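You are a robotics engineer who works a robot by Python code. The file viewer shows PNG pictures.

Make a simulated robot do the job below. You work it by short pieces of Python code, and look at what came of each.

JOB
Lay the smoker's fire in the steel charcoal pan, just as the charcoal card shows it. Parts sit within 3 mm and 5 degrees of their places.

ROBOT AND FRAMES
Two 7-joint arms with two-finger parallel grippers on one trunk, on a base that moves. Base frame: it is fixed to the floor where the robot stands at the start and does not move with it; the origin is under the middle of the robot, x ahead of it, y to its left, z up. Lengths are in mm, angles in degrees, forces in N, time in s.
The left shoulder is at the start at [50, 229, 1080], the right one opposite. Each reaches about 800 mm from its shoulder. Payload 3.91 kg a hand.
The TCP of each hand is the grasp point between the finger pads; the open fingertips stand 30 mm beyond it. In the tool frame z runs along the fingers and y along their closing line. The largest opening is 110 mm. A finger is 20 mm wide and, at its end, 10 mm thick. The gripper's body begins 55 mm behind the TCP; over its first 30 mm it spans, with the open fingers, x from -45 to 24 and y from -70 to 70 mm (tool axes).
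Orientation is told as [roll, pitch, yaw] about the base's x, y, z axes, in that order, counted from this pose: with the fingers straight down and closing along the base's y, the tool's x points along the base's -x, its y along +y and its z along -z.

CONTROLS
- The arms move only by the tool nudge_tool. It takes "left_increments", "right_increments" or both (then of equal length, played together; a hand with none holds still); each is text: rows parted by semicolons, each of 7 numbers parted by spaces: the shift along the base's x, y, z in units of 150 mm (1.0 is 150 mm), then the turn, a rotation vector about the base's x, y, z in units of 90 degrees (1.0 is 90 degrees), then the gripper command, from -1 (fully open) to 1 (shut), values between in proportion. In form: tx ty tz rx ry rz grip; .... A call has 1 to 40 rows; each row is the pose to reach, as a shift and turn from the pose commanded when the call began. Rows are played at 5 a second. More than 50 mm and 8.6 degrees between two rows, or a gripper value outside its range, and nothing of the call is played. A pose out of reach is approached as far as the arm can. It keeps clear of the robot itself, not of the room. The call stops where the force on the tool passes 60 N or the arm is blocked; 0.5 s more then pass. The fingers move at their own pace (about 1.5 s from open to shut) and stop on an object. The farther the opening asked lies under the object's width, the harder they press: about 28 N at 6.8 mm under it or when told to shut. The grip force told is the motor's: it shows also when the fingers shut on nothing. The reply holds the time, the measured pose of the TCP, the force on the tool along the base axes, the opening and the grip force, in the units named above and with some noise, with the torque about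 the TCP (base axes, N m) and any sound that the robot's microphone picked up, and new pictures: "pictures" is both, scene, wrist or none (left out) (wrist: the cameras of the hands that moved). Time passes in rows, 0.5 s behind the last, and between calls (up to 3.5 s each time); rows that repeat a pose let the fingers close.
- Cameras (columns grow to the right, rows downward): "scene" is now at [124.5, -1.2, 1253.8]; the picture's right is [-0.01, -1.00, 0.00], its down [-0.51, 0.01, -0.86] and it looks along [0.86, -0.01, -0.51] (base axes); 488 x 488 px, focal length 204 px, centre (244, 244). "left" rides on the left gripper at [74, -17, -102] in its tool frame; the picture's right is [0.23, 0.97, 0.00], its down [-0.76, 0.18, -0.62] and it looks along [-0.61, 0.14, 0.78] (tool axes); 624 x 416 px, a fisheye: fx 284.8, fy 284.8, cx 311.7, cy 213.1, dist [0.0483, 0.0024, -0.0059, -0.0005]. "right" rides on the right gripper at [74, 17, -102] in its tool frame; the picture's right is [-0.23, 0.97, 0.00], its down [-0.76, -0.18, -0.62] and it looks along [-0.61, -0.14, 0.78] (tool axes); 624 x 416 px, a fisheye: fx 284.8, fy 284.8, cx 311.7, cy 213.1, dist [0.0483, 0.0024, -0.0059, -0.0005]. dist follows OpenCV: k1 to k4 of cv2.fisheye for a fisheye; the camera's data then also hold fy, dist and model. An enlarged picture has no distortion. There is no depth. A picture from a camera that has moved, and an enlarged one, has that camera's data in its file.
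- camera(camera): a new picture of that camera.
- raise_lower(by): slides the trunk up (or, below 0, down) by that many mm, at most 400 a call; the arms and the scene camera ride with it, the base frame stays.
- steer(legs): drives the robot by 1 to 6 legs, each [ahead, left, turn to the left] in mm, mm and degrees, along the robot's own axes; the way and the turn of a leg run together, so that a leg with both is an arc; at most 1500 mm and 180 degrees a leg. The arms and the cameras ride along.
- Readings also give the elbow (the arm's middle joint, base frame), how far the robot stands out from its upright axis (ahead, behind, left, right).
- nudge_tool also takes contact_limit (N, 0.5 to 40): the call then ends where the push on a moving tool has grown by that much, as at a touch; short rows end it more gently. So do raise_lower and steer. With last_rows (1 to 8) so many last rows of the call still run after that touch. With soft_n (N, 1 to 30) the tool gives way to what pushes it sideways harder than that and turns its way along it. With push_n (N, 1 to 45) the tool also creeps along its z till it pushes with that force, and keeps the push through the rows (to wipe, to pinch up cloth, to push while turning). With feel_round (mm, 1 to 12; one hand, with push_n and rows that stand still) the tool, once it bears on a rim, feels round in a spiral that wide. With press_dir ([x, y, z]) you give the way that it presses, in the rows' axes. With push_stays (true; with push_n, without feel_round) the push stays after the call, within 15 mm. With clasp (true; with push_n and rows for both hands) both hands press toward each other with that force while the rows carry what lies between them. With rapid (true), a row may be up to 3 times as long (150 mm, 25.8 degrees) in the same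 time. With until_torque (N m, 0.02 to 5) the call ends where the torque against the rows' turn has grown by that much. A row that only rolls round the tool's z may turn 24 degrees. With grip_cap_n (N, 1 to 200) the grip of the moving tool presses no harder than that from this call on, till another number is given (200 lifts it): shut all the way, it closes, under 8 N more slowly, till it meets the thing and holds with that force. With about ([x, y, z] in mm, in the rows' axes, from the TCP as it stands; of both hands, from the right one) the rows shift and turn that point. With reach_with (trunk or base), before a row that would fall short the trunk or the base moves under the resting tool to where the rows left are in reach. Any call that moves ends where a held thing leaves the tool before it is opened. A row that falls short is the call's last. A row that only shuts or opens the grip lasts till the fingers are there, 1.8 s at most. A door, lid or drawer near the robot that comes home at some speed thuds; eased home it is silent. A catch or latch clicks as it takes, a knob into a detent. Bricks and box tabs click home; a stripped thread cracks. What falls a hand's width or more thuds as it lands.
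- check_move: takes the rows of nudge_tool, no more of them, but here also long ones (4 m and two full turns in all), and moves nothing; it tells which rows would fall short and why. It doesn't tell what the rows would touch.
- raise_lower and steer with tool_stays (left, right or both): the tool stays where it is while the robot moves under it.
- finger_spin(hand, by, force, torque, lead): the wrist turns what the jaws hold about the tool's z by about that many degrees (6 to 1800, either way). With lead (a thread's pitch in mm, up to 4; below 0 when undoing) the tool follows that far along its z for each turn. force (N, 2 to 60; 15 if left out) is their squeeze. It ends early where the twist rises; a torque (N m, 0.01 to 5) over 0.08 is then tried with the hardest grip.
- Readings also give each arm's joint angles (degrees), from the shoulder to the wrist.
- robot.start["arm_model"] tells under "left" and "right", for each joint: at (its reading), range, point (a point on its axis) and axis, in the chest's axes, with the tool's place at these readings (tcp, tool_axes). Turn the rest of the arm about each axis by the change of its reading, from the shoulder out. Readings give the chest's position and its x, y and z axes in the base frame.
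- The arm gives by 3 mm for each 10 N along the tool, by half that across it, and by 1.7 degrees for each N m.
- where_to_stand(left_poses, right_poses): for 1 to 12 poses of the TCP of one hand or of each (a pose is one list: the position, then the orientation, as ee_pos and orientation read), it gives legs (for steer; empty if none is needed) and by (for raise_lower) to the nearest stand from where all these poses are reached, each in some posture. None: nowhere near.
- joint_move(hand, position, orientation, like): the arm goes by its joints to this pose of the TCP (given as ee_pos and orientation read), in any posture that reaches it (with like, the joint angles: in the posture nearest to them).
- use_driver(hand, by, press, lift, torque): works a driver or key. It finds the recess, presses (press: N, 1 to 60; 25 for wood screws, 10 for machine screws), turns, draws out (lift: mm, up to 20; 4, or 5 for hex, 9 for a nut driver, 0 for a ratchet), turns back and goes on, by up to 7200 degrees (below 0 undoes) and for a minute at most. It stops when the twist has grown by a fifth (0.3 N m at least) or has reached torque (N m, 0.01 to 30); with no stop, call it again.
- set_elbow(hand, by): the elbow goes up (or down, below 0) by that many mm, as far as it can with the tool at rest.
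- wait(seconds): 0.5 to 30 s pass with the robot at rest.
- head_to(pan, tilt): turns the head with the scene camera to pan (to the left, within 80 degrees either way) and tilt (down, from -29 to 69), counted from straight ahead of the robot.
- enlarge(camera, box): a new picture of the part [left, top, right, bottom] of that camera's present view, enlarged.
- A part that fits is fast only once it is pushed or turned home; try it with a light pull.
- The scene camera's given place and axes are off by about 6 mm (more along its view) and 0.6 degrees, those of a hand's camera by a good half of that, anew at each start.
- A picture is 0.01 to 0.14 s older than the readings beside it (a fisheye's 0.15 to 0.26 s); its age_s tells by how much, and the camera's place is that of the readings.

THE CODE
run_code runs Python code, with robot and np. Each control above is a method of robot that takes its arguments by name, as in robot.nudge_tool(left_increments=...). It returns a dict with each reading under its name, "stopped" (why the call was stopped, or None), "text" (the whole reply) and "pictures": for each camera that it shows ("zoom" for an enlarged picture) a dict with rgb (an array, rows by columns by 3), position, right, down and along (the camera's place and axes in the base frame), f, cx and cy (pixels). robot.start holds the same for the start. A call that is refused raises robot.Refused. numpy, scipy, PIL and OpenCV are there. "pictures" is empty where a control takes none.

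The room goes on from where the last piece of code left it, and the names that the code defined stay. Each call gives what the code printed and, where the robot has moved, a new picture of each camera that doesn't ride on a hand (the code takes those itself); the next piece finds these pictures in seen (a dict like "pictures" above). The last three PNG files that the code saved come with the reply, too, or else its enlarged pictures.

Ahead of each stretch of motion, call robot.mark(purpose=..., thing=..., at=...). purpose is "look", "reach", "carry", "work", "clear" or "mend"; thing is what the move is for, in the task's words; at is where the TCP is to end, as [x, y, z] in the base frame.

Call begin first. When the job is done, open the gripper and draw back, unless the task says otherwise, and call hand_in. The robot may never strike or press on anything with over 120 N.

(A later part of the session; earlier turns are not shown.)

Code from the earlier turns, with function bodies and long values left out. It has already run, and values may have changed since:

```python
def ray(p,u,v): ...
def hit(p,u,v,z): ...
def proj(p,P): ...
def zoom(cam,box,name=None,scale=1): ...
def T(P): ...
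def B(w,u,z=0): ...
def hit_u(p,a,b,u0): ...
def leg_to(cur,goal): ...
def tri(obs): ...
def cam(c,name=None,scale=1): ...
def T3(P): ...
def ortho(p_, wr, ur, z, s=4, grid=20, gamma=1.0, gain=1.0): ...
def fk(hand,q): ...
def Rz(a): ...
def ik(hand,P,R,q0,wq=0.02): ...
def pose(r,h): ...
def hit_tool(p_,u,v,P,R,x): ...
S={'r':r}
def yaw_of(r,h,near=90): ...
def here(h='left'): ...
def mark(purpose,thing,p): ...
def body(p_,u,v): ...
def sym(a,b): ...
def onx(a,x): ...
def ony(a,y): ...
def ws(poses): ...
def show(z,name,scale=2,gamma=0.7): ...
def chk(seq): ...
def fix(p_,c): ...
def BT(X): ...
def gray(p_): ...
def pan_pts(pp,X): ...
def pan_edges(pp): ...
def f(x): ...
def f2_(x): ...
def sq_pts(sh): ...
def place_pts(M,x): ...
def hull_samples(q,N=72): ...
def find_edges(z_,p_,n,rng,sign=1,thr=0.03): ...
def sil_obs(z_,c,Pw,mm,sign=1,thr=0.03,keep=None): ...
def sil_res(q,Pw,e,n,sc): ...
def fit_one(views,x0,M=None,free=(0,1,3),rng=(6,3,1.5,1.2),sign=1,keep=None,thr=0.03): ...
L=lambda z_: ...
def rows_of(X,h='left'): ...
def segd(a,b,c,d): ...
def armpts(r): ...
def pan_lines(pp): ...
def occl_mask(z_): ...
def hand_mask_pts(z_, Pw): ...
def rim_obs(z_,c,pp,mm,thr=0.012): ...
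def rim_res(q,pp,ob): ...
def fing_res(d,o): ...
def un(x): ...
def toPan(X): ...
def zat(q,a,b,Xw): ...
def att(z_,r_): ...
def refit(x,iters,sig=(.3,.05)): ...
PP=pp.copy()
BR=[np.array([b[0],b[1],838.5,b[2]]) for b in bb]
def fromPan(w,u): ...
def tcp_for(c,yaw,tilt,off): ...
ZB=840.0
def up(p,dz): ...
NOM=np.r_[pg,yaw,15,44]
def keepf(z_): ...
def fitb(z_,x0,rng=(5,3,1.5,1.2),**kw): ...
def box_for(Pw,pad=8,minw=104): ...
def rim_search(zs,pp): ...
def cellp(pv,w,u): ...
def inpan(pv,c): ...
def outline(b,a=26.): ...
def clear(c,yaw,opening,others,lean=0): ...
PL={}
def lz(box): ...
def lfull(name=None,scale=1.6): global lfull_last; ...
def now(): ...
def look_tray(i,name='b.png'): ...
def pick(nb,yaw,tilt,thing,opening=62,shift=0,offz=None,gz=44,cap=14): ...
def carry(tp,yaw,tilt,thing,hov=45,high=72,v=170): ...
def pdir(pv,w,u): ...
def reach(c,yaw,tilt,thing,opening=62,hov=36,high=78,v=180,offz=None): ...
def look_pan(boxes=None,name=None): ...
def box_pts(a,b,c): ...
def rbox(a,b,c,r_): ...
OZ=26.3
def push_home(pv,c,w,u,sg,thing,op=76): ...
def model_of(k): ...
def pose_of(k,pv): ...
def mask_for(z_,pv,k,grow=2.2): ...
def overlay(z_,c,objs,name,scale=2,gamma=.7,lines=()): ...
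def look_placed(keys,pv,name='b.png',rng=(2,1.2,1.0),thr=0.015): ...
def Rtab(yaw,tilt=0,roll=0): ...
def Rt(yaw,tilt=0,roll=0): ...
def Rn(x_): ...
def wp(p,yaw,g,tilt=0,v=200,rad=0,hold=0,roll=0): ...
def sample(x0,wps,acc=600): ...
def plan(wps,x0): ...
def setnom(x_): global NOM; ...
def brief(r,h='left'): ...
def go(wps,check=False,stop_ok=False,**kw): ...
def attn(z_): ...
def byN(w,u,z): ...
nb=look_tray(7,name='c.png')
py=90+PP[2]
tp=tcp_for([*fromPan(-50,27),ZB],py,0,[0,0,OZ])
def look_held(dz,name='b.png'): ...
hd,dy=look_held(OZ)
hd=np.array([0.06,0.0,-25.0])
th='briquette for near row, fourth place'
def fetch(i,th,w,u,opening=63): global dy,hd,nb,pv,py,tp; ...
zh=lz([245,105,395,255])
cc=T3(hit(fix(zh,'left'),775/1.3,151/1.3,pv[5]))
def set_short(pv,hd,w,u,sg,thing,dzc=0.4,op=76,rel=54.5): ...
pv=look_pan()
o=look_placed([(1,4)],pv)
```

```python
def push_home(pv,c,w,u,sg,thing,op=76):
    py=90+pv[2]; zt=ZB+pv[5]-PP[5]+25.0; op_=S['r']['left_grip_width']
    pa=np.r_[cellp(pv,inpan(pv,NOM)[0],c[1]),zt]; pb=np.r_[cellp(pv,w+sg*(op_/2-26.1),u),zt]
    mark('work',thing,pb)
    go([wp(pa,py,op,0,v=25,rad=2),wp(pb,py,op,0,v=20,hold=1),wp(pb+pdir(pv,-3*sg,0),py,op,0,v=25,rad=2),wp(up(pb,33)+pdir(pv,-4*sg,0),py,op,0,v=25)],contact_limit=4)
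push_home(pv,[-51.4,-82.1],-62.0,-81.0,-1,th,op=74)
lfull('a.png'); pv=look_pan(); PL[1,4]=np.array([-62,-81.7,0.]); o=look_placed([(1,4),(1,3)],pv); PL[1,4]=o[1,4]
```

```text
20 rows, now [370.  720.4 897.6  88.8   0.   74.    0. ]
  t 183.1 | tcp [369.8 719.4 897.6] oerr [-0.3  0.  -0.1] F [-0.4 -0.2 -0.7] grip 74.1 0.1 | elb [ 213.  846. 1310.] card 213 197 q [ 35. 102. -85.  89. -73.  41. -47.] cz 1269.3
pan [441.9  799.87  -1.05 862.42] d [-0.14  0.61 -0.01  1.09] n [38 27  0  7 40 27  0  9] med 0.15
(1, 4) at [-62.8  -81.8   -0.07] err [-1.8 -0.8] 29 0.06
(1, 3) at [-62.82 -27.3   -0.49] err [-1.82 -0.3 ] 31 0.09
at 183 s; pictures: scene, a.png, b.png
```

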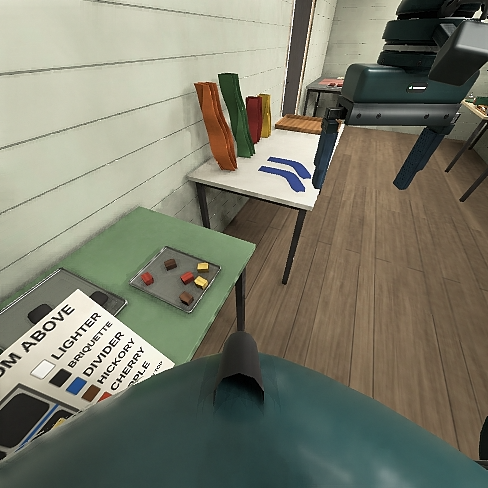

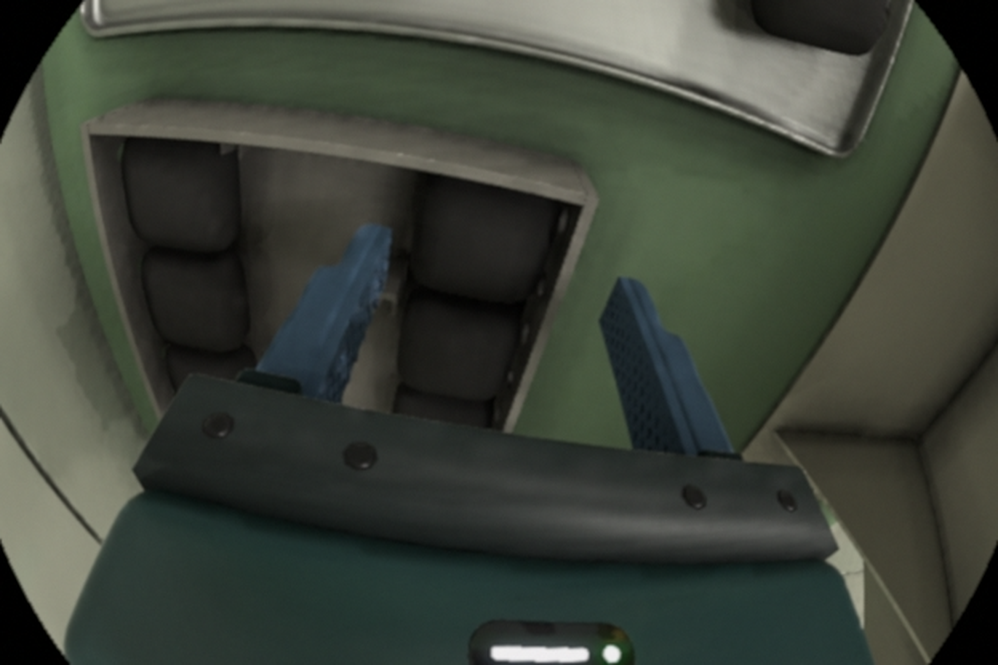

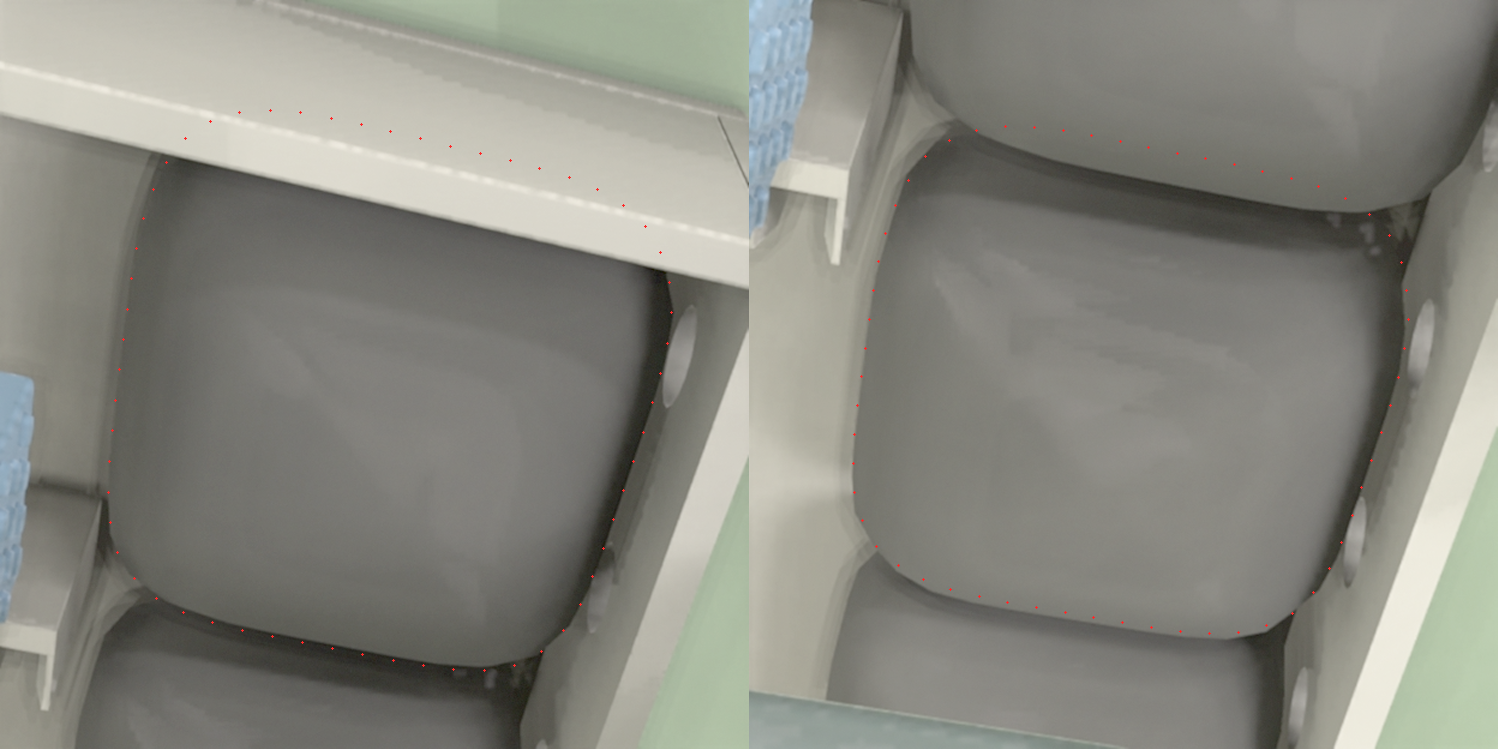

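```python
def fetch(i,th,w,u,opening=63,cap=22,gz=42):
    global nb,py,tp,pv,hd,dy
    reach(BR[i],90+BR[i][3],0,th,opening=opening,offz=OZ)
    nb=look_tray(i,name='c.png')
    assert np.linalg.norm((nb-BR[i])[:2])<4
    pick(nb,90+nb[3],0,th,opening=opening,offz=OZ+0.5,cap=cap,gz=gz)
    assert 47<S['r']['left_grip_width']<53
    py=90+PP[2]; tp=tcp_for([*fromPan(w,u),ZB],py,0,[0,0,OZ])
    carry(tp,py,0,th,hov=42)
    lfull('a.png'); pv=look_pan(); hd,dy=look_held(OZ-0.5)
th='briquette for middle row, first place'
fetch(4,th,0,81,opening=64)
```

```text
10 rows, now [429.1 546.3 900.8  82.5   0.   64.    0. ]
  t 185.5 | tcp [428.9 544.2 900.7] oerr [-0.1  0.1 -0.1] F [-0.2  0.2 -0.8] grip 64.1 0.0 | elb [ 245.  751. 1209.] card 147 169 q [ 46.  75. -68.  64. -90.  67. -46.] cz 1273.0
tray 4 [428.69 547.65 838.5   -7.95] d [-0.38  1.36  0.   -0.41] 72 0.14
11 rows, now [428.7 547.6 865.3  82.1   0.   42.    0. ]
  t 188.6 | tcp [429.2 546.8 865.7] oerr [-0.2  0.3 -0.1] F [-0.6  1.4  0.7] grip 50.2 20.2 | elb [ 242.  738. 1193.] card 135 155 q [ 44.  71. -69.  59. -90.  63. -48.] cz 1273.0
16 rows, now [443.5 880.2 908.3  89.    0.   42.    0. ]
  t 192.3 | tcp [443.3 877.3 908.2] oerr [ 0.1  0.4 -0.2] F [-1.2 -0.4 -0.3] grip 50.2 20.3 | elb [ 217.  849. 1290.] card 201 214 q [  41.   99. -107.   55.  -33.   48.  -96.] cz 1270.5
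pan [442.7  800.87  -0.84 860.82] d [ 0.66  1.62  0.2  -0.5 ] n [ 0 16  6 12  0 17  7 18] med 0.1
held [  0.17  -0.5  -25.8   -0.1 ] 49 0.06 | z free [  0.14  -0.35 -26.08  -0.22] 0.07
at 192 s; pictures: scene, c.png, a.png, b.png
```

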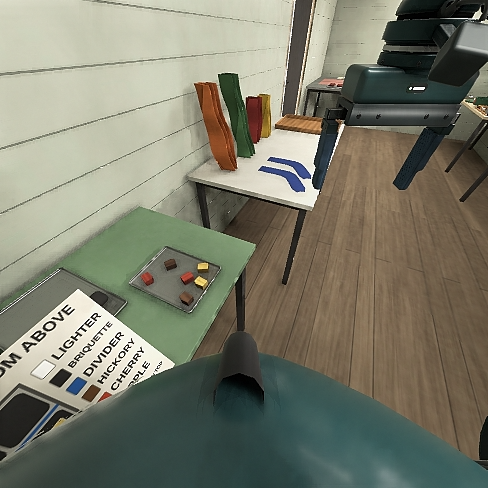

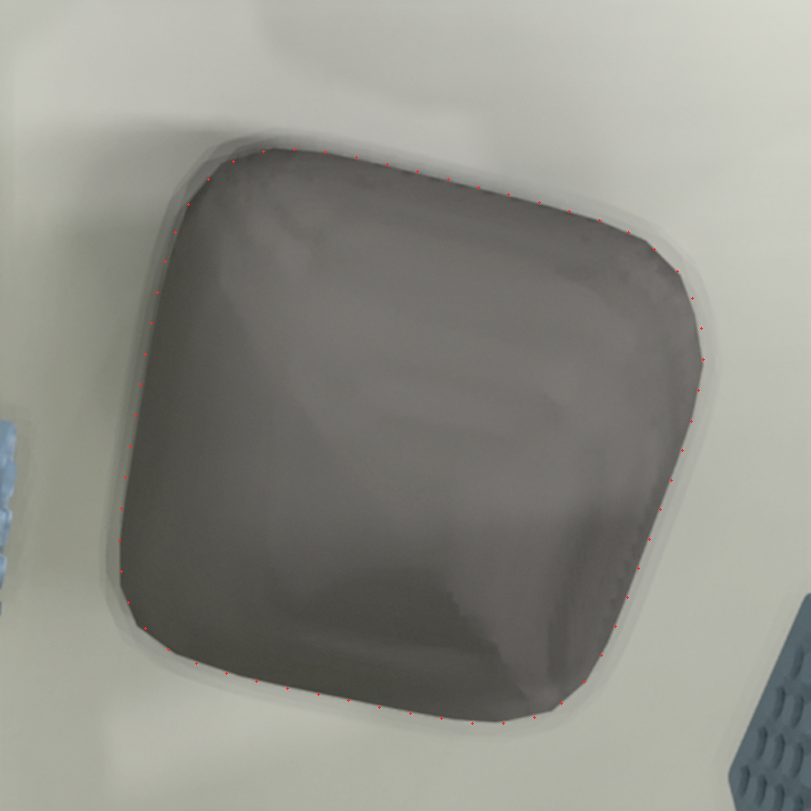

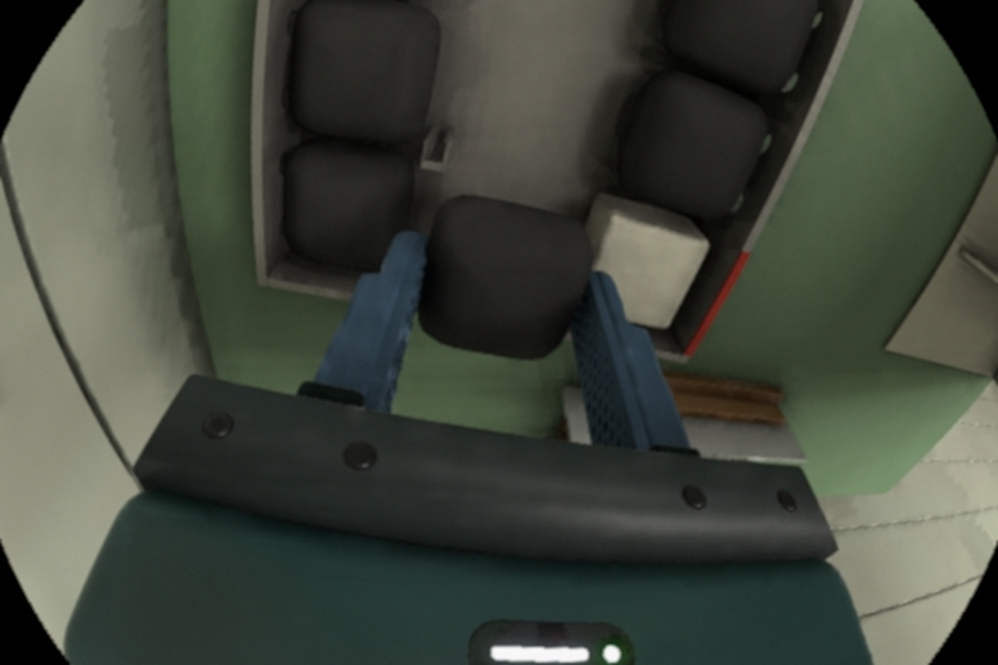

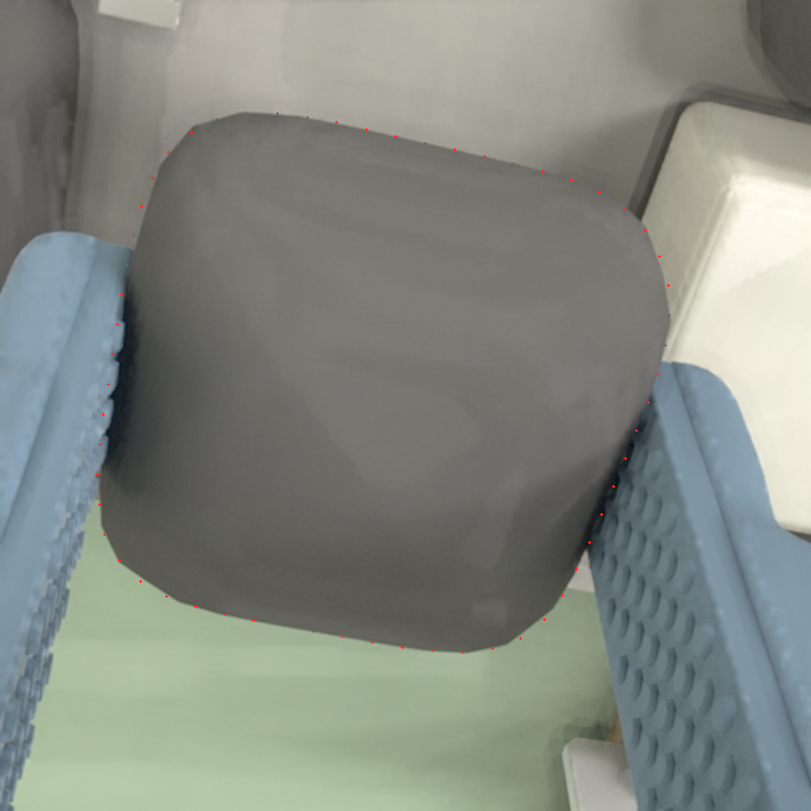

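```python
zh=lz([245,105,395,255]); cc=T3(hit(fix(zh,'left'),176/1.3,29/1.3,852.4+pv[5]-PP[5])); print(inpan(pv,cc),hd)
o=look_placed([(3,2),(3,1),(1,2)],pv,name='c.png')
def set_mid(pv,hd,w,u,thing,dzc=0.8):
    tp=np.r_[cellp(pv,w,u),ZB+pv[5]-PP[5]+dzc]-hd; py=90+pv[2]; g0=NOM[5]; rel=S['r']['left_grip_width']+3.15
    mark('carry',thing,tp)
    go([wp(up(tp,34),py,g0,0,v=25,rad=4),wp(up(tp,16),py,g0,0,v=25,rad=4),wp(tp,py,g0,0,v=16,hold=1),wp(tp,py,rel,0,hold=1),wp(up(tp,14),py,rel,0,v=20,rad=3),wp(up(tp,34),py,rel,0,v=25)],contact_limit=5)
```

```text
[26.15 56.96] [  0.16  -0.45 -25.88]
(3, 2) at [62.67 27.66 -0.28] err [1.67 0.66] 49 0.22
(3, 1) at [63.27 82.23 -0.77] err [2.27 1.23] 48 0.23
(1, 2) at [-62.56  25.52  -0.25] err [-1.56 -1.48] 41 0.26
at 192 s; pictures: c.png
```

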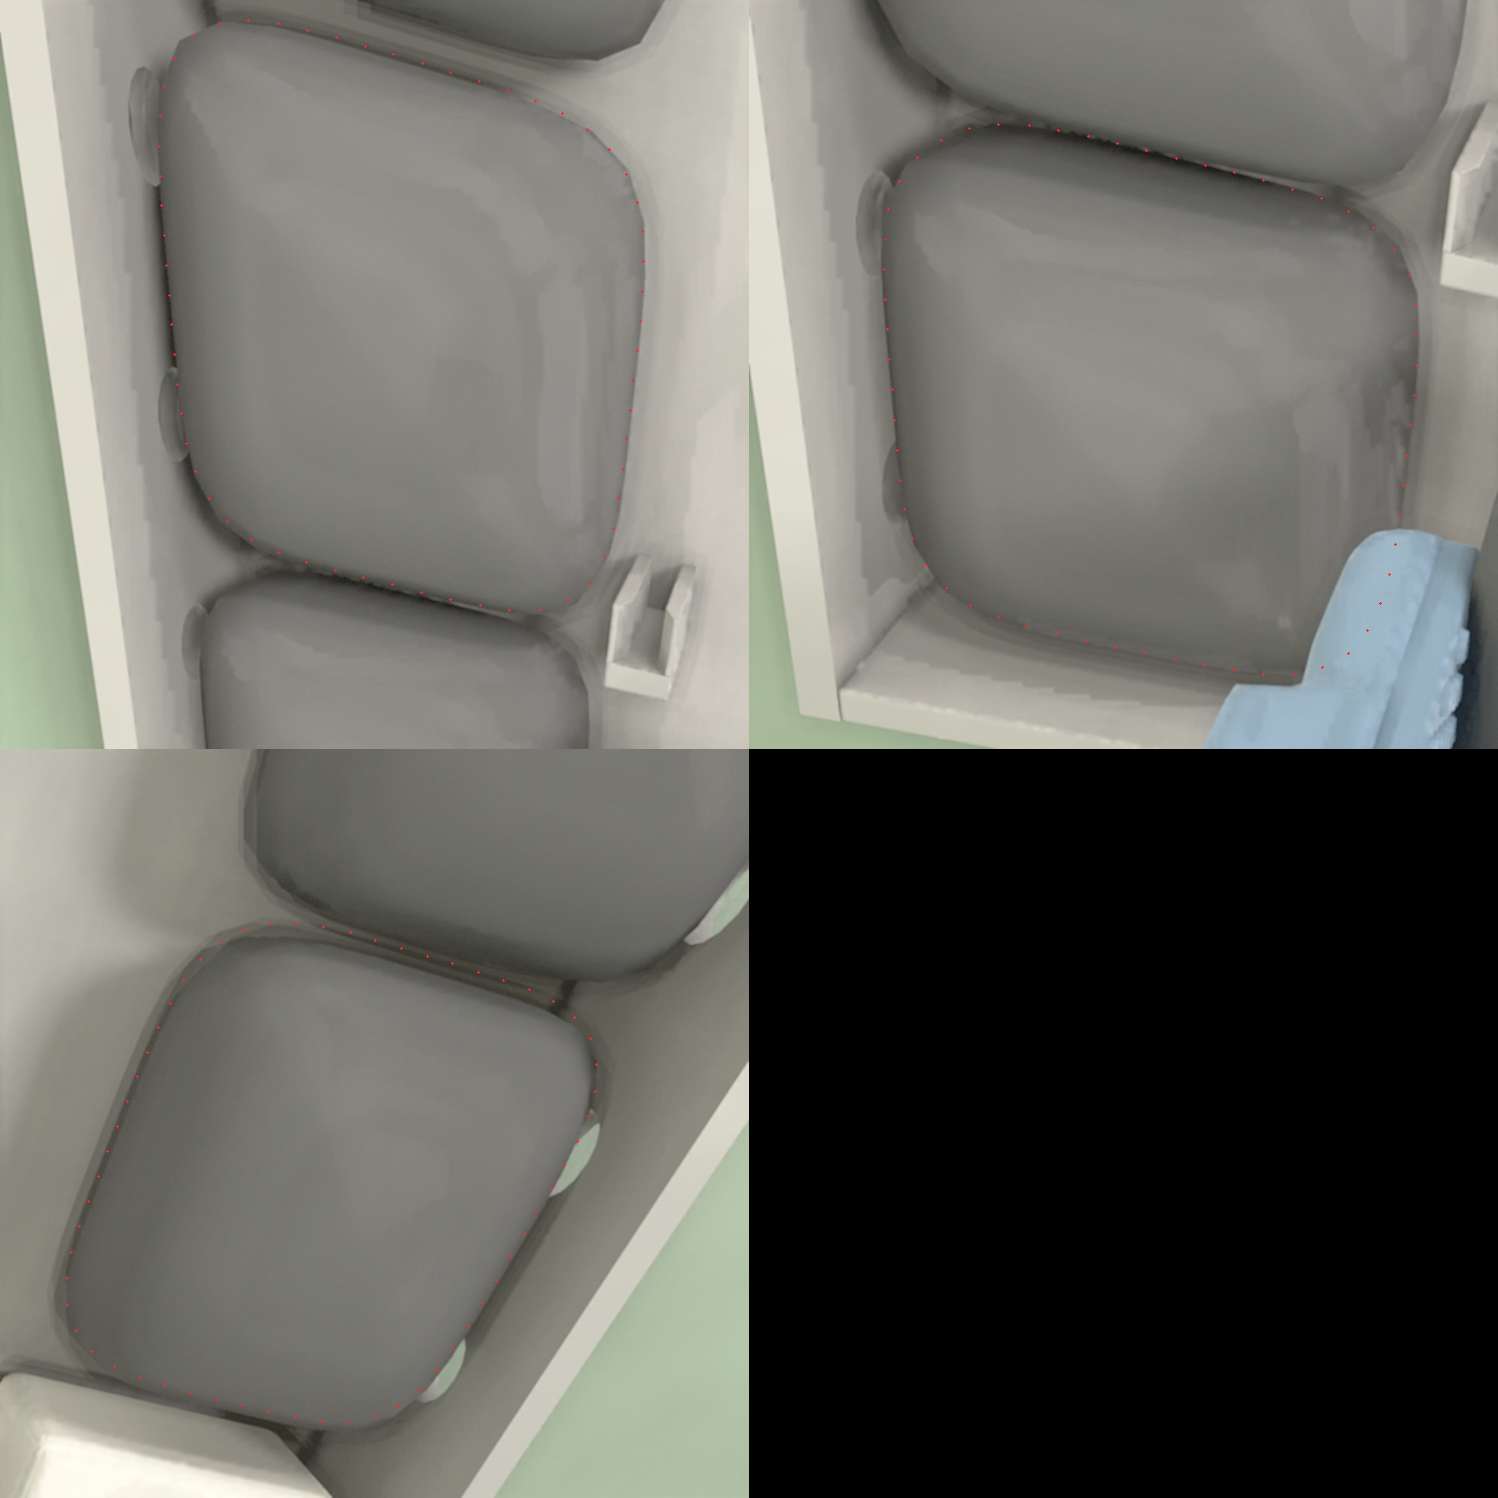

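```python
PL[3,1]=np.array([63.2,82.0,0]); PL[1,2]=np.array([-62.7,26.5,0.]); PL[3,2]=np.array([62.4,27.6,0.])
set_mid(pv,hd,-0.7,81.2,th)
lfull('a.png'); pv=look_pan(); PL[2,1]=np.array([-0.7,81.2,0.]); o=look_placed([(2,1),(3,1),(1,1),(3,2)],pv)
```

```text
22 rows, now [443.  882.5 866.2  89.2   0.   53.4   0. ]
  t 195.6 | tcp [442.6 882.3 868.3] oerr [-0.1  0.4 -0.4] F [ 0.1 -0.8 -0.3] grip 54.9 0.0 | elb [ 225.  831. 1255.] card 177 191 q [  39.   92. -116.   48.  -18.   45. -104.] cz 1270.5
   {'stopped in row 14 (left hand)': "the force on the tool changed by as much as was asked; the commanded pose now lies on the row's line, as far along as the tool got"}
Traceback (most recent call last):
  File "code83", line 3, in <module>
    set_mid(pv,hd,-0.7,81.2,th)
    ~~~~~~~^^^^^^^^^^^^^^^^^^^^
  File "code82", line 7, in set_mid
    go([wp(up(tp,34),py,g0,0,v=25,rad=4),wp(up(tp,16),py,g0,0,v=25,rad=4),wp(tp,py,g0,0,v=16,hold=1),wp(tp,py,rel,0,hold=1),wp(up(tp,14),py,rel,0,v=20,rad=3),wp(up(tp,34),py,rel,0,v=25)],contact_limit=5)
    ~~^^^^^^^^^^^^^^^^^^^^^^^^^^^^^^^^^^^^^^^^^^^^^^^^^^^^^^^^^^^^^^^^^^^^^^^^^^^^^^^^^^^^^^^^^^^^^^^^^^^^^^^^^^^^^^^^^^^^^^^^^^^^^^^^^^^^^^^^^^^^^^^^^^^^^^^^^^^^^^^^^^^^^^^^^^^^^^^^^^^^^^^^^^^^^^^^^^^^^
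  File "code75", line 59, in go
    if r['stopped'] and not stop_ok: raise RuntimeError('stopped')
                                     ^^^^^^^^^^^^^^^^^^^^^^^^^^^^^
RuntimeError: stopped
at 196 s; pictures: scene
```

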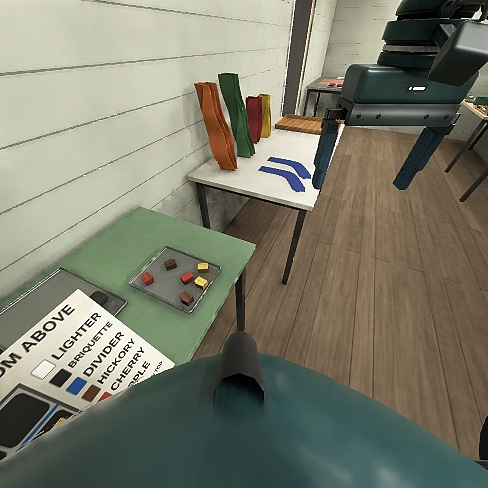

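```python
print(S['X'][10:17,[2,5]]); print(S['r']['text'])
lfull('a.png'); pv=look_pan(); PL[2,1]=np.array([-0.7,81.2,0.]); o=look_placed([(2,1),(3,1),(1,1),(3,2)],pv)
```

```text
[[866.18  42.  ]
 [866.18  42.  ]
 [866.18  53.35]
 [866.18  53.35]
 [869.95  53.35]
 [873.73  53.35]
 [877.5   53.35]]
time_s: 195.6
left_ee_pos: [1563.2, 54.8, 868.3]
left_orientation: [0.4, 0.1, 39.8]
left_ft_force: [-0.6, -0.6, -0.3]
left_torque: [-0.05, 0.0, -0.01]
left_grip_width: 54.9
left_finger_force: 0.0
left_joint angles: [38.7, 91.5, -115.8, 47.9, -18.4, 45.2, -104.0]
left_elbow: [1381.5, 185.0, 1254.8]
right_ee_pos: [598.3, 162.2, 1299.7]
right_orientation: [0.1, 0.0, -113.7]
right_ft_force: [0.7, 0.1, 0.8]
right_torque: [-0.01, -0.01, -0.01]
right_grip_width: 110.1
right_finger_force: 0.0
right_joint angles: [108.5, 40.7, -70.6, 105.1, -66.2, 115.4, -107.7]
right_elbow: [410.1, 352.4, 1353.8]
left joints allow a turn about the tool's z of: [70.0, -270.0]
trunk travel left (down, up): [-489.0, 14.0]
robot x, y, heading: [905.9, 442.3, -113.7]
stands out: [426.0, 295.0, 821.0, 485.0]
chest position: [905.7, 443.5, 1270.5]
chest axes: [[-0.4016, -0.9158, 0.0], [0.9158, -0.4016, -0.0001], [0.0001, 0.0, 1.0]]
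head pan, tilt: [-0.1, 44.9]
stops so far: 2
stopped in row 14 (left hand): the force on the tool changed by as much as was asked; the commanded pose now lies on the row's line, as far along as the tool got
pan [443.94 798.93  -0.72 859.99] d [ 1.9  -0.33  0.31 -1.34] n [ 0 16 14 12  0 16 14 13] med 0.1
(2, 1) at [-2.08 83.29 -0.41] err [-2.08  2.29] 50 0.2
(3, 1) at [64.68 81.74 -0.34] err [3.68 0.74] 28 0.15
(1, 1) at [-60.02  82.13  -2.36] err [0.98 1.13] 11 0.11
(3, 2) at [62.37 27.38  0.85] err [1.37 0.38] 45 0.14
at 196 s; pictures: a.png, b.png
```

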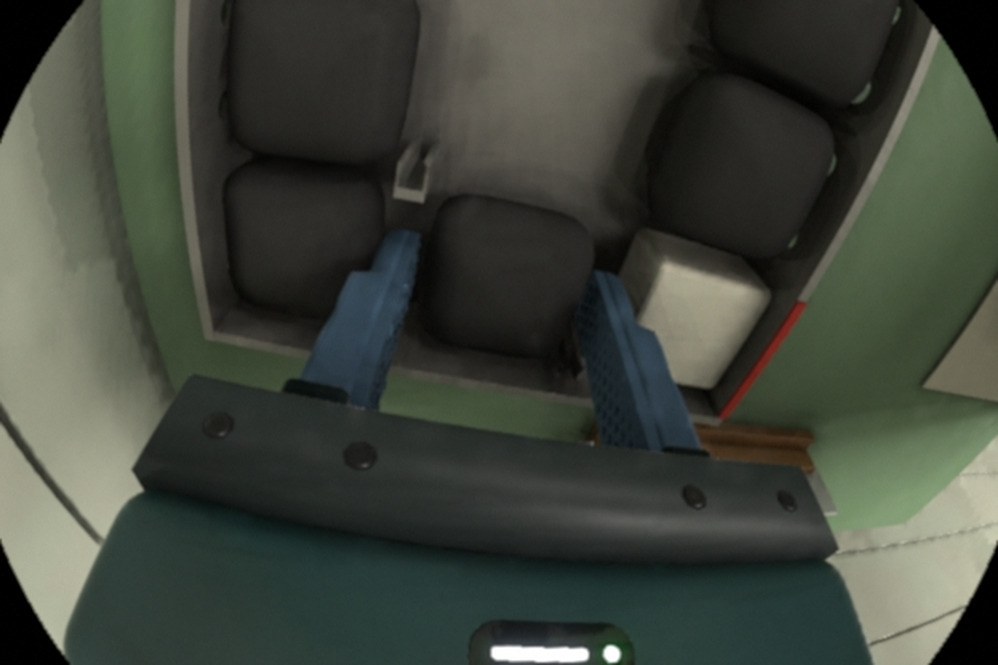

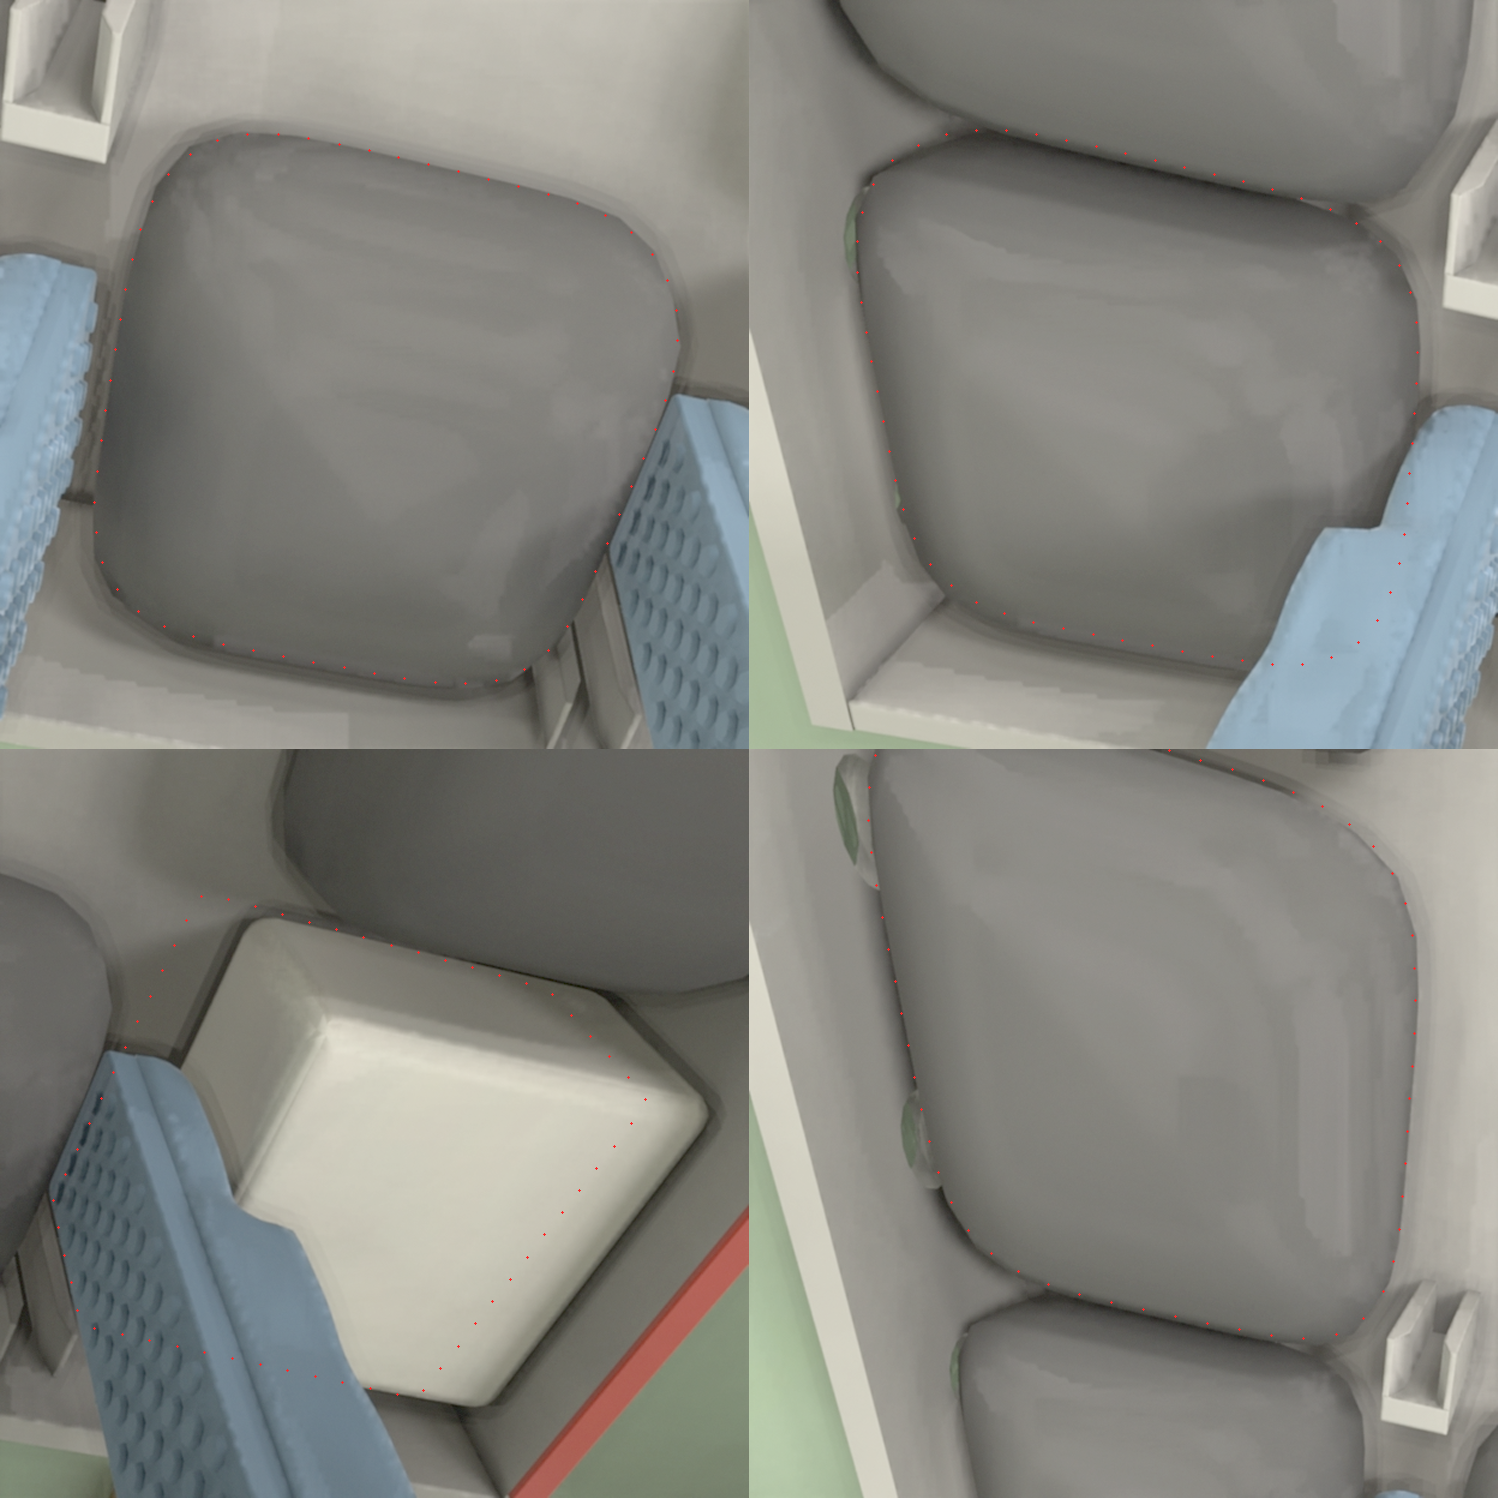

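```python
print(inpan(pv,NOM))
p0=NOM[:3].copy(); p1_=p0+pdir(pv,2.2,-2.2)+[0,0,0.4]
mark('mend',th,p1_)
go([wp(p0,NOM[3],44,hold=1),wp(p1_,NOM[3],44,v=8,hold=1)],contact_limit=6,grip_cap_n=14)
pv=look_pan(); hd,dy=look_held(26); print(inpan(pv,NOM[:3]+hd),NOM[2]+hd[2]-(ZB+pv[5]-PP[5]))
zh=lz([225,70,375,220]); show(zh,'a.png',1.3,.6)
```

```text
[-1.97 83.59]
5 rows, now [445.2 880.3 866.6  89.2   0.   44.    0. ]
  t 197.4 | tcp [444.3 880.1 867.7] oerr [-0.2  0.4 -0.4] F [ 0.4 -0.  -0.1] grip 50.2 12.9 | elb [ 222.  827. 1257.] card 179 191 q [  39.   91. -115.   48.  -19.   46. -103.] cz 1270.5
pan [445.19 799.03  -0.69 860.66] d [ 3.15 -0.22  0.34 -0.67] n [ 0 16 15 21  0 15 16 20] med 0.11
held [  0.09  -0.86 -26.     0.07] 45 0.14 | z free [ -0.02  -1.46 -24.56   0.09] 0.11
[-0.91 80.22] 1.683306120105044
at 197 s; pictures: scene, b.png, a.png
```

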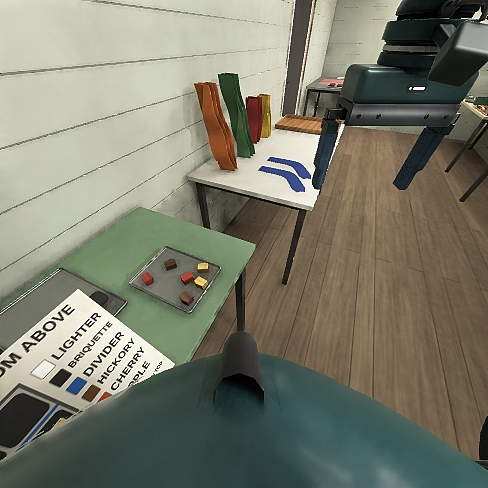

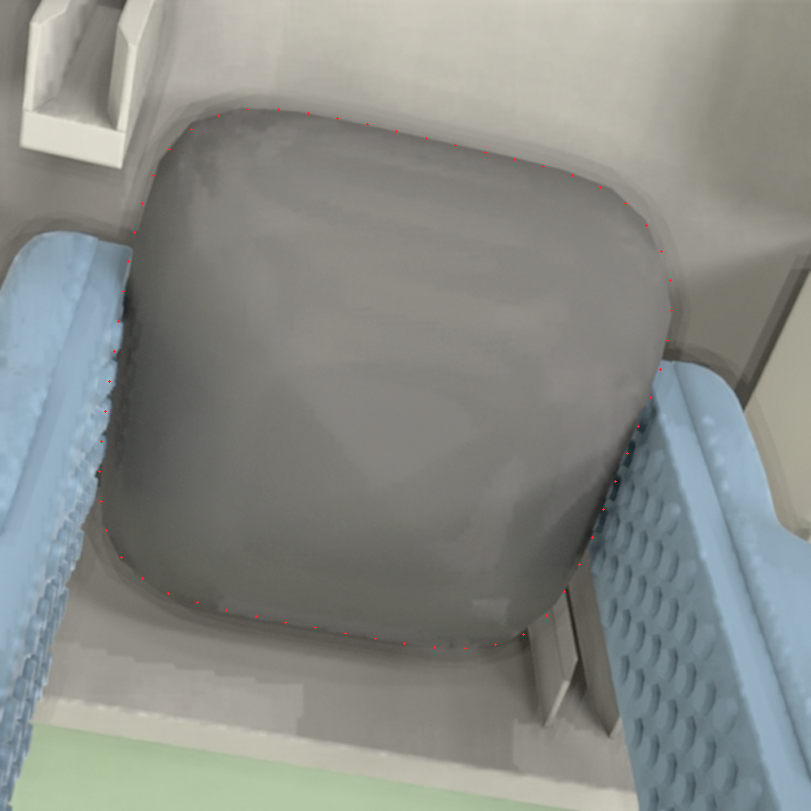

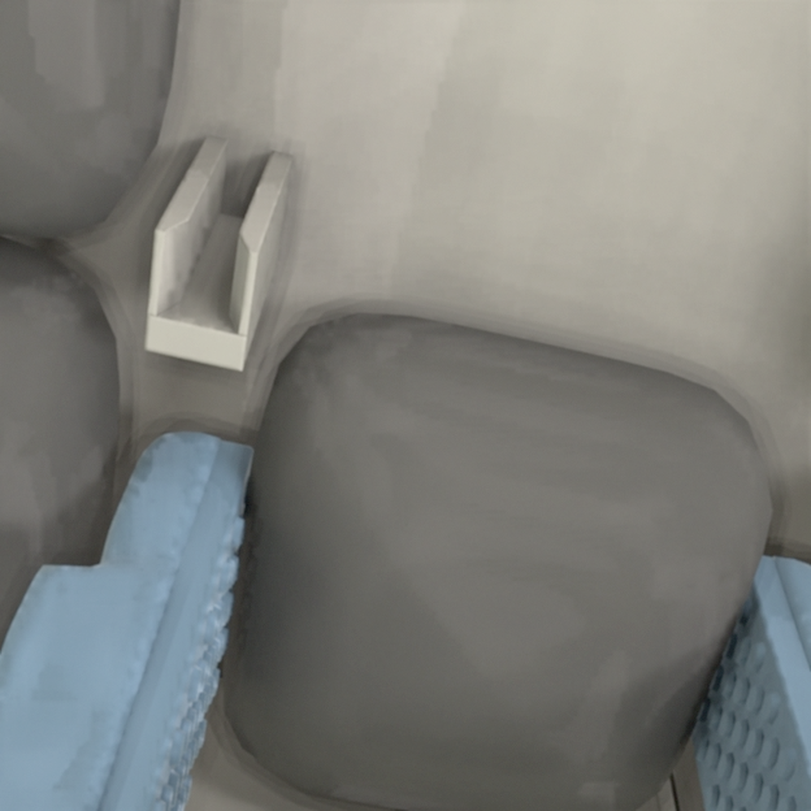

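```python
zh=lz([245,105,395,255]); cc=T3(hit(fix(zh,'left'),122/1.3,167/1.3,852.4+pv[5]-PP[5])); print('post',inpan(pv,cc))
p0=NOM[:3].copy()+pdir(pv,0.8,0.6)+[0,0,-1.0]; py=90+pv[2]
mark('clear',th,up(p0,34))
go([wp(p0,py,44,v=8,hold=1),wp(p0,py,54.6,hold=1),wp(up(p0,14),py,54.6,v=20,rad=3),wp(up(p0,36),py,54.6,v=25)],contact_limit=6)
lfull('a.png'); pv=look_pan(); PL[2,1]=np.array([-0.5,80.6,0]); PL[3,1]=np.array([64.5,81.8,0]); PL[1,1]=np.array([-66,82.,0])
o=look_placed([(2,1),(3,1),(1,1),(3,2)],pv)
```

```text
post [25.99 57.02]
12 rows, now [446.  880.9 901.6  89.3   0.   54.6   0. ]
  t 200.5 | tcp [445.5 880.3 902.2] oerr [-0.2  0.3 -0.3] F [-0.  -0.5  0.9] grip 54.3 0.0 | elb [ 217.  844. 1286.] card 198 211 q [  40.   98. -109.   53.  -30.   48.  -98.] cz 1270.5
pan [444.86 799.23  -0.61 860.49] d [ 2.82 -0.03  0.43 -0.83] n [ 0 15 20 11  0 16 20 11] med 0.11
(2, 1) at [ 0.64 80.71  0.82] err [ 0.64 -0.29] 62 0.14
(3, 1) at [64.74 84.76  0.44] err [3.74 3.76] 34 0.13
(1, 1) at [-67.88  82.56  -0.34] err [-6.88  1.56] 44 0.05
(3, 2) at [62.56 27.66  1.3 ] err [1.56 0.66] 50 0.23
at 201 s; pictures: scene, a.png, b.png
```

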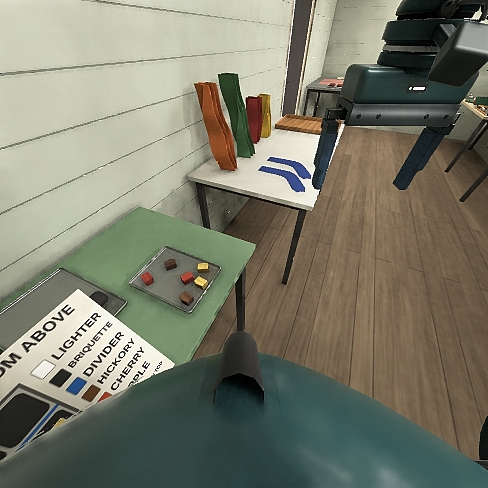

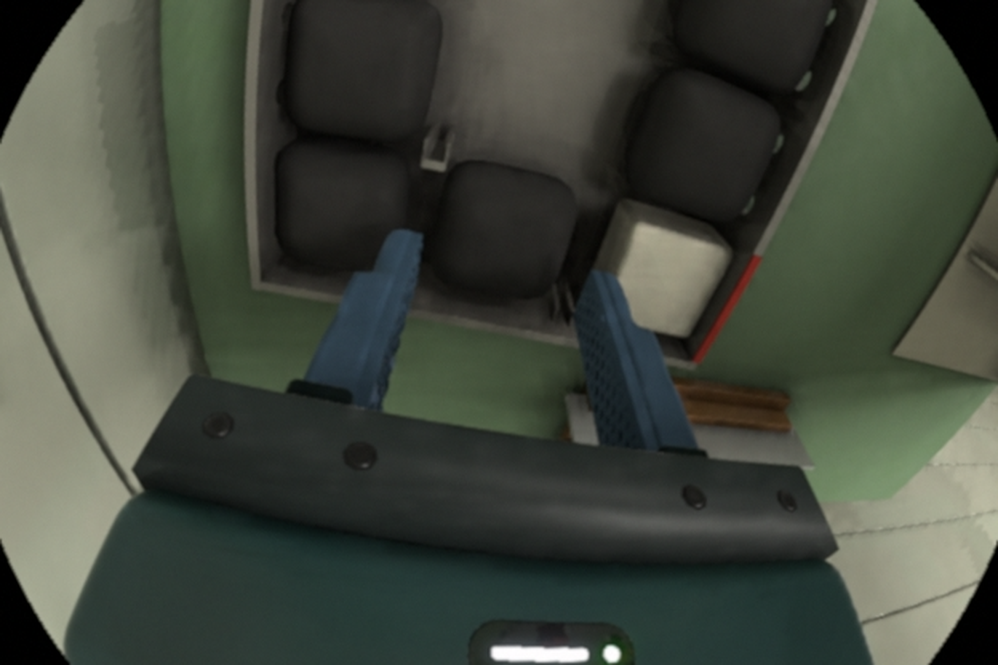

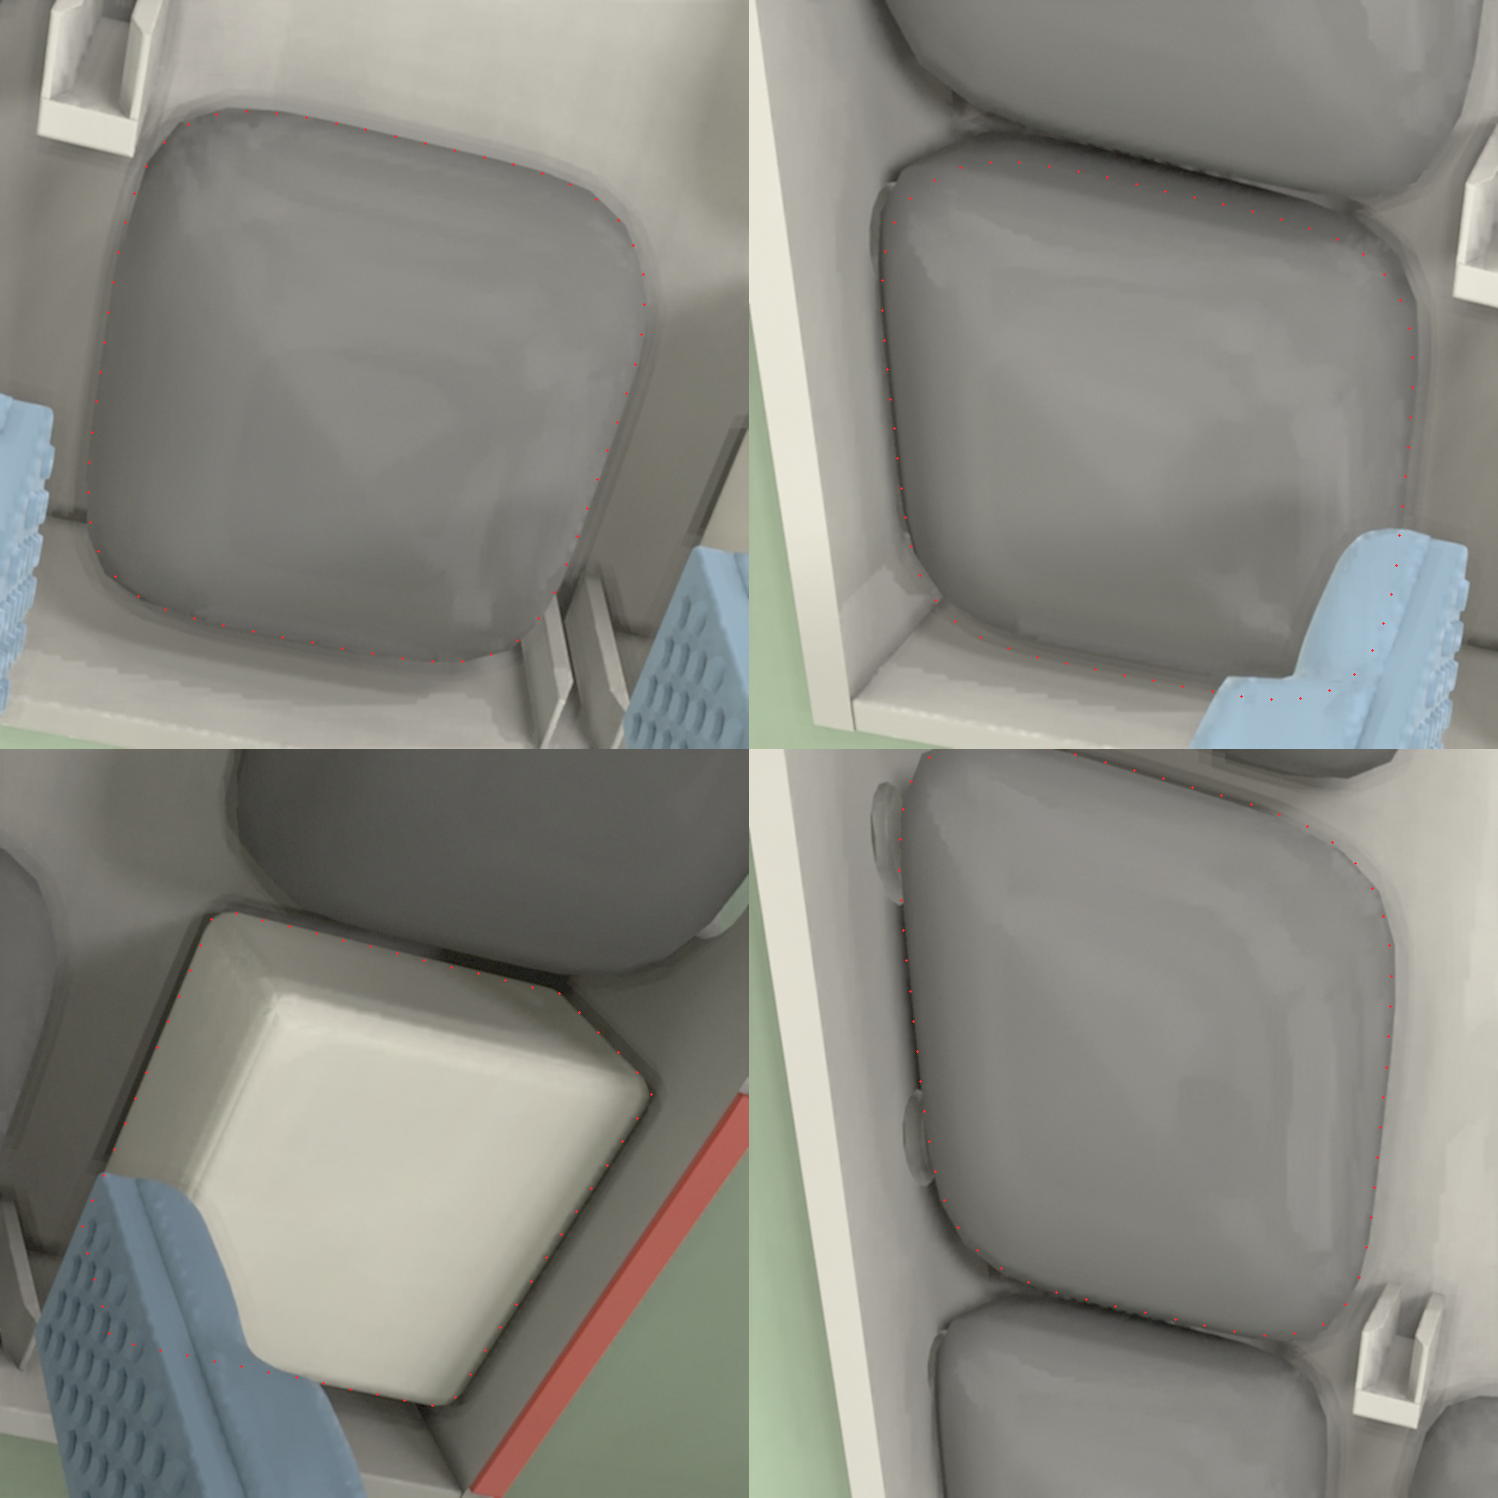

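```python
PL[2,1]=o[2,1]; PL[3,1]=np.array([64.7,82.2,0]); PL[1,1]=o[1,1]
PP[0]=444.3; PP[2]=-0.85
dzv=pv[5]-PP[5]; c=PL[1,1]
pt=np.r_[cellp(pv,c[0]-4,c[1]),850.1+dzv+30]
mark('mend','lighter',pt+pdir(pv,6.5,-1))
go([wp(up(pt,22),py,0,v=70,hold=1)])
go([wp(up(pt,-1.0),py,0,v=15,hold=3)],contact_limit=9,stop_ok=True)
lfull('a.png')
```

```text
7 rows, now [373.9 882.5 901.3  89.3   0.    0.    0. ]
  t 202.4 | tcp [374.2 881.5 902.1] oerr [-0.2  0.3 -0.5] F [ 0.9 -0.6 -0.2] grip 10.0 0.1 | elb [ 193.  871. 1331.] card 227 201 q [  36.  109. -107.   78.  -35.   34.  -92.] cz 1270.5
11 rows, now [373.9 882.5 881.1  89.3   0.    0.    0. ]
  t 205.1 | tcp [374.2 883.4 883.1] oerr [-0.2  0.3 -0.6] F [-0.9  0.4  3.1] grip 0.1 17.2 | elb [ 200.  862. 1318.] card 219 193 q [  37.  106. -111.   75.  -32.   33.  -94.] cz 1270.4
   {'stopped in row 10 (left hand)': "the force on the tool changed by as much as was asked; the commanded pose now lies on the row's line, as far along as the tool got"}
at 205 s; pictures: scene, a.png
```

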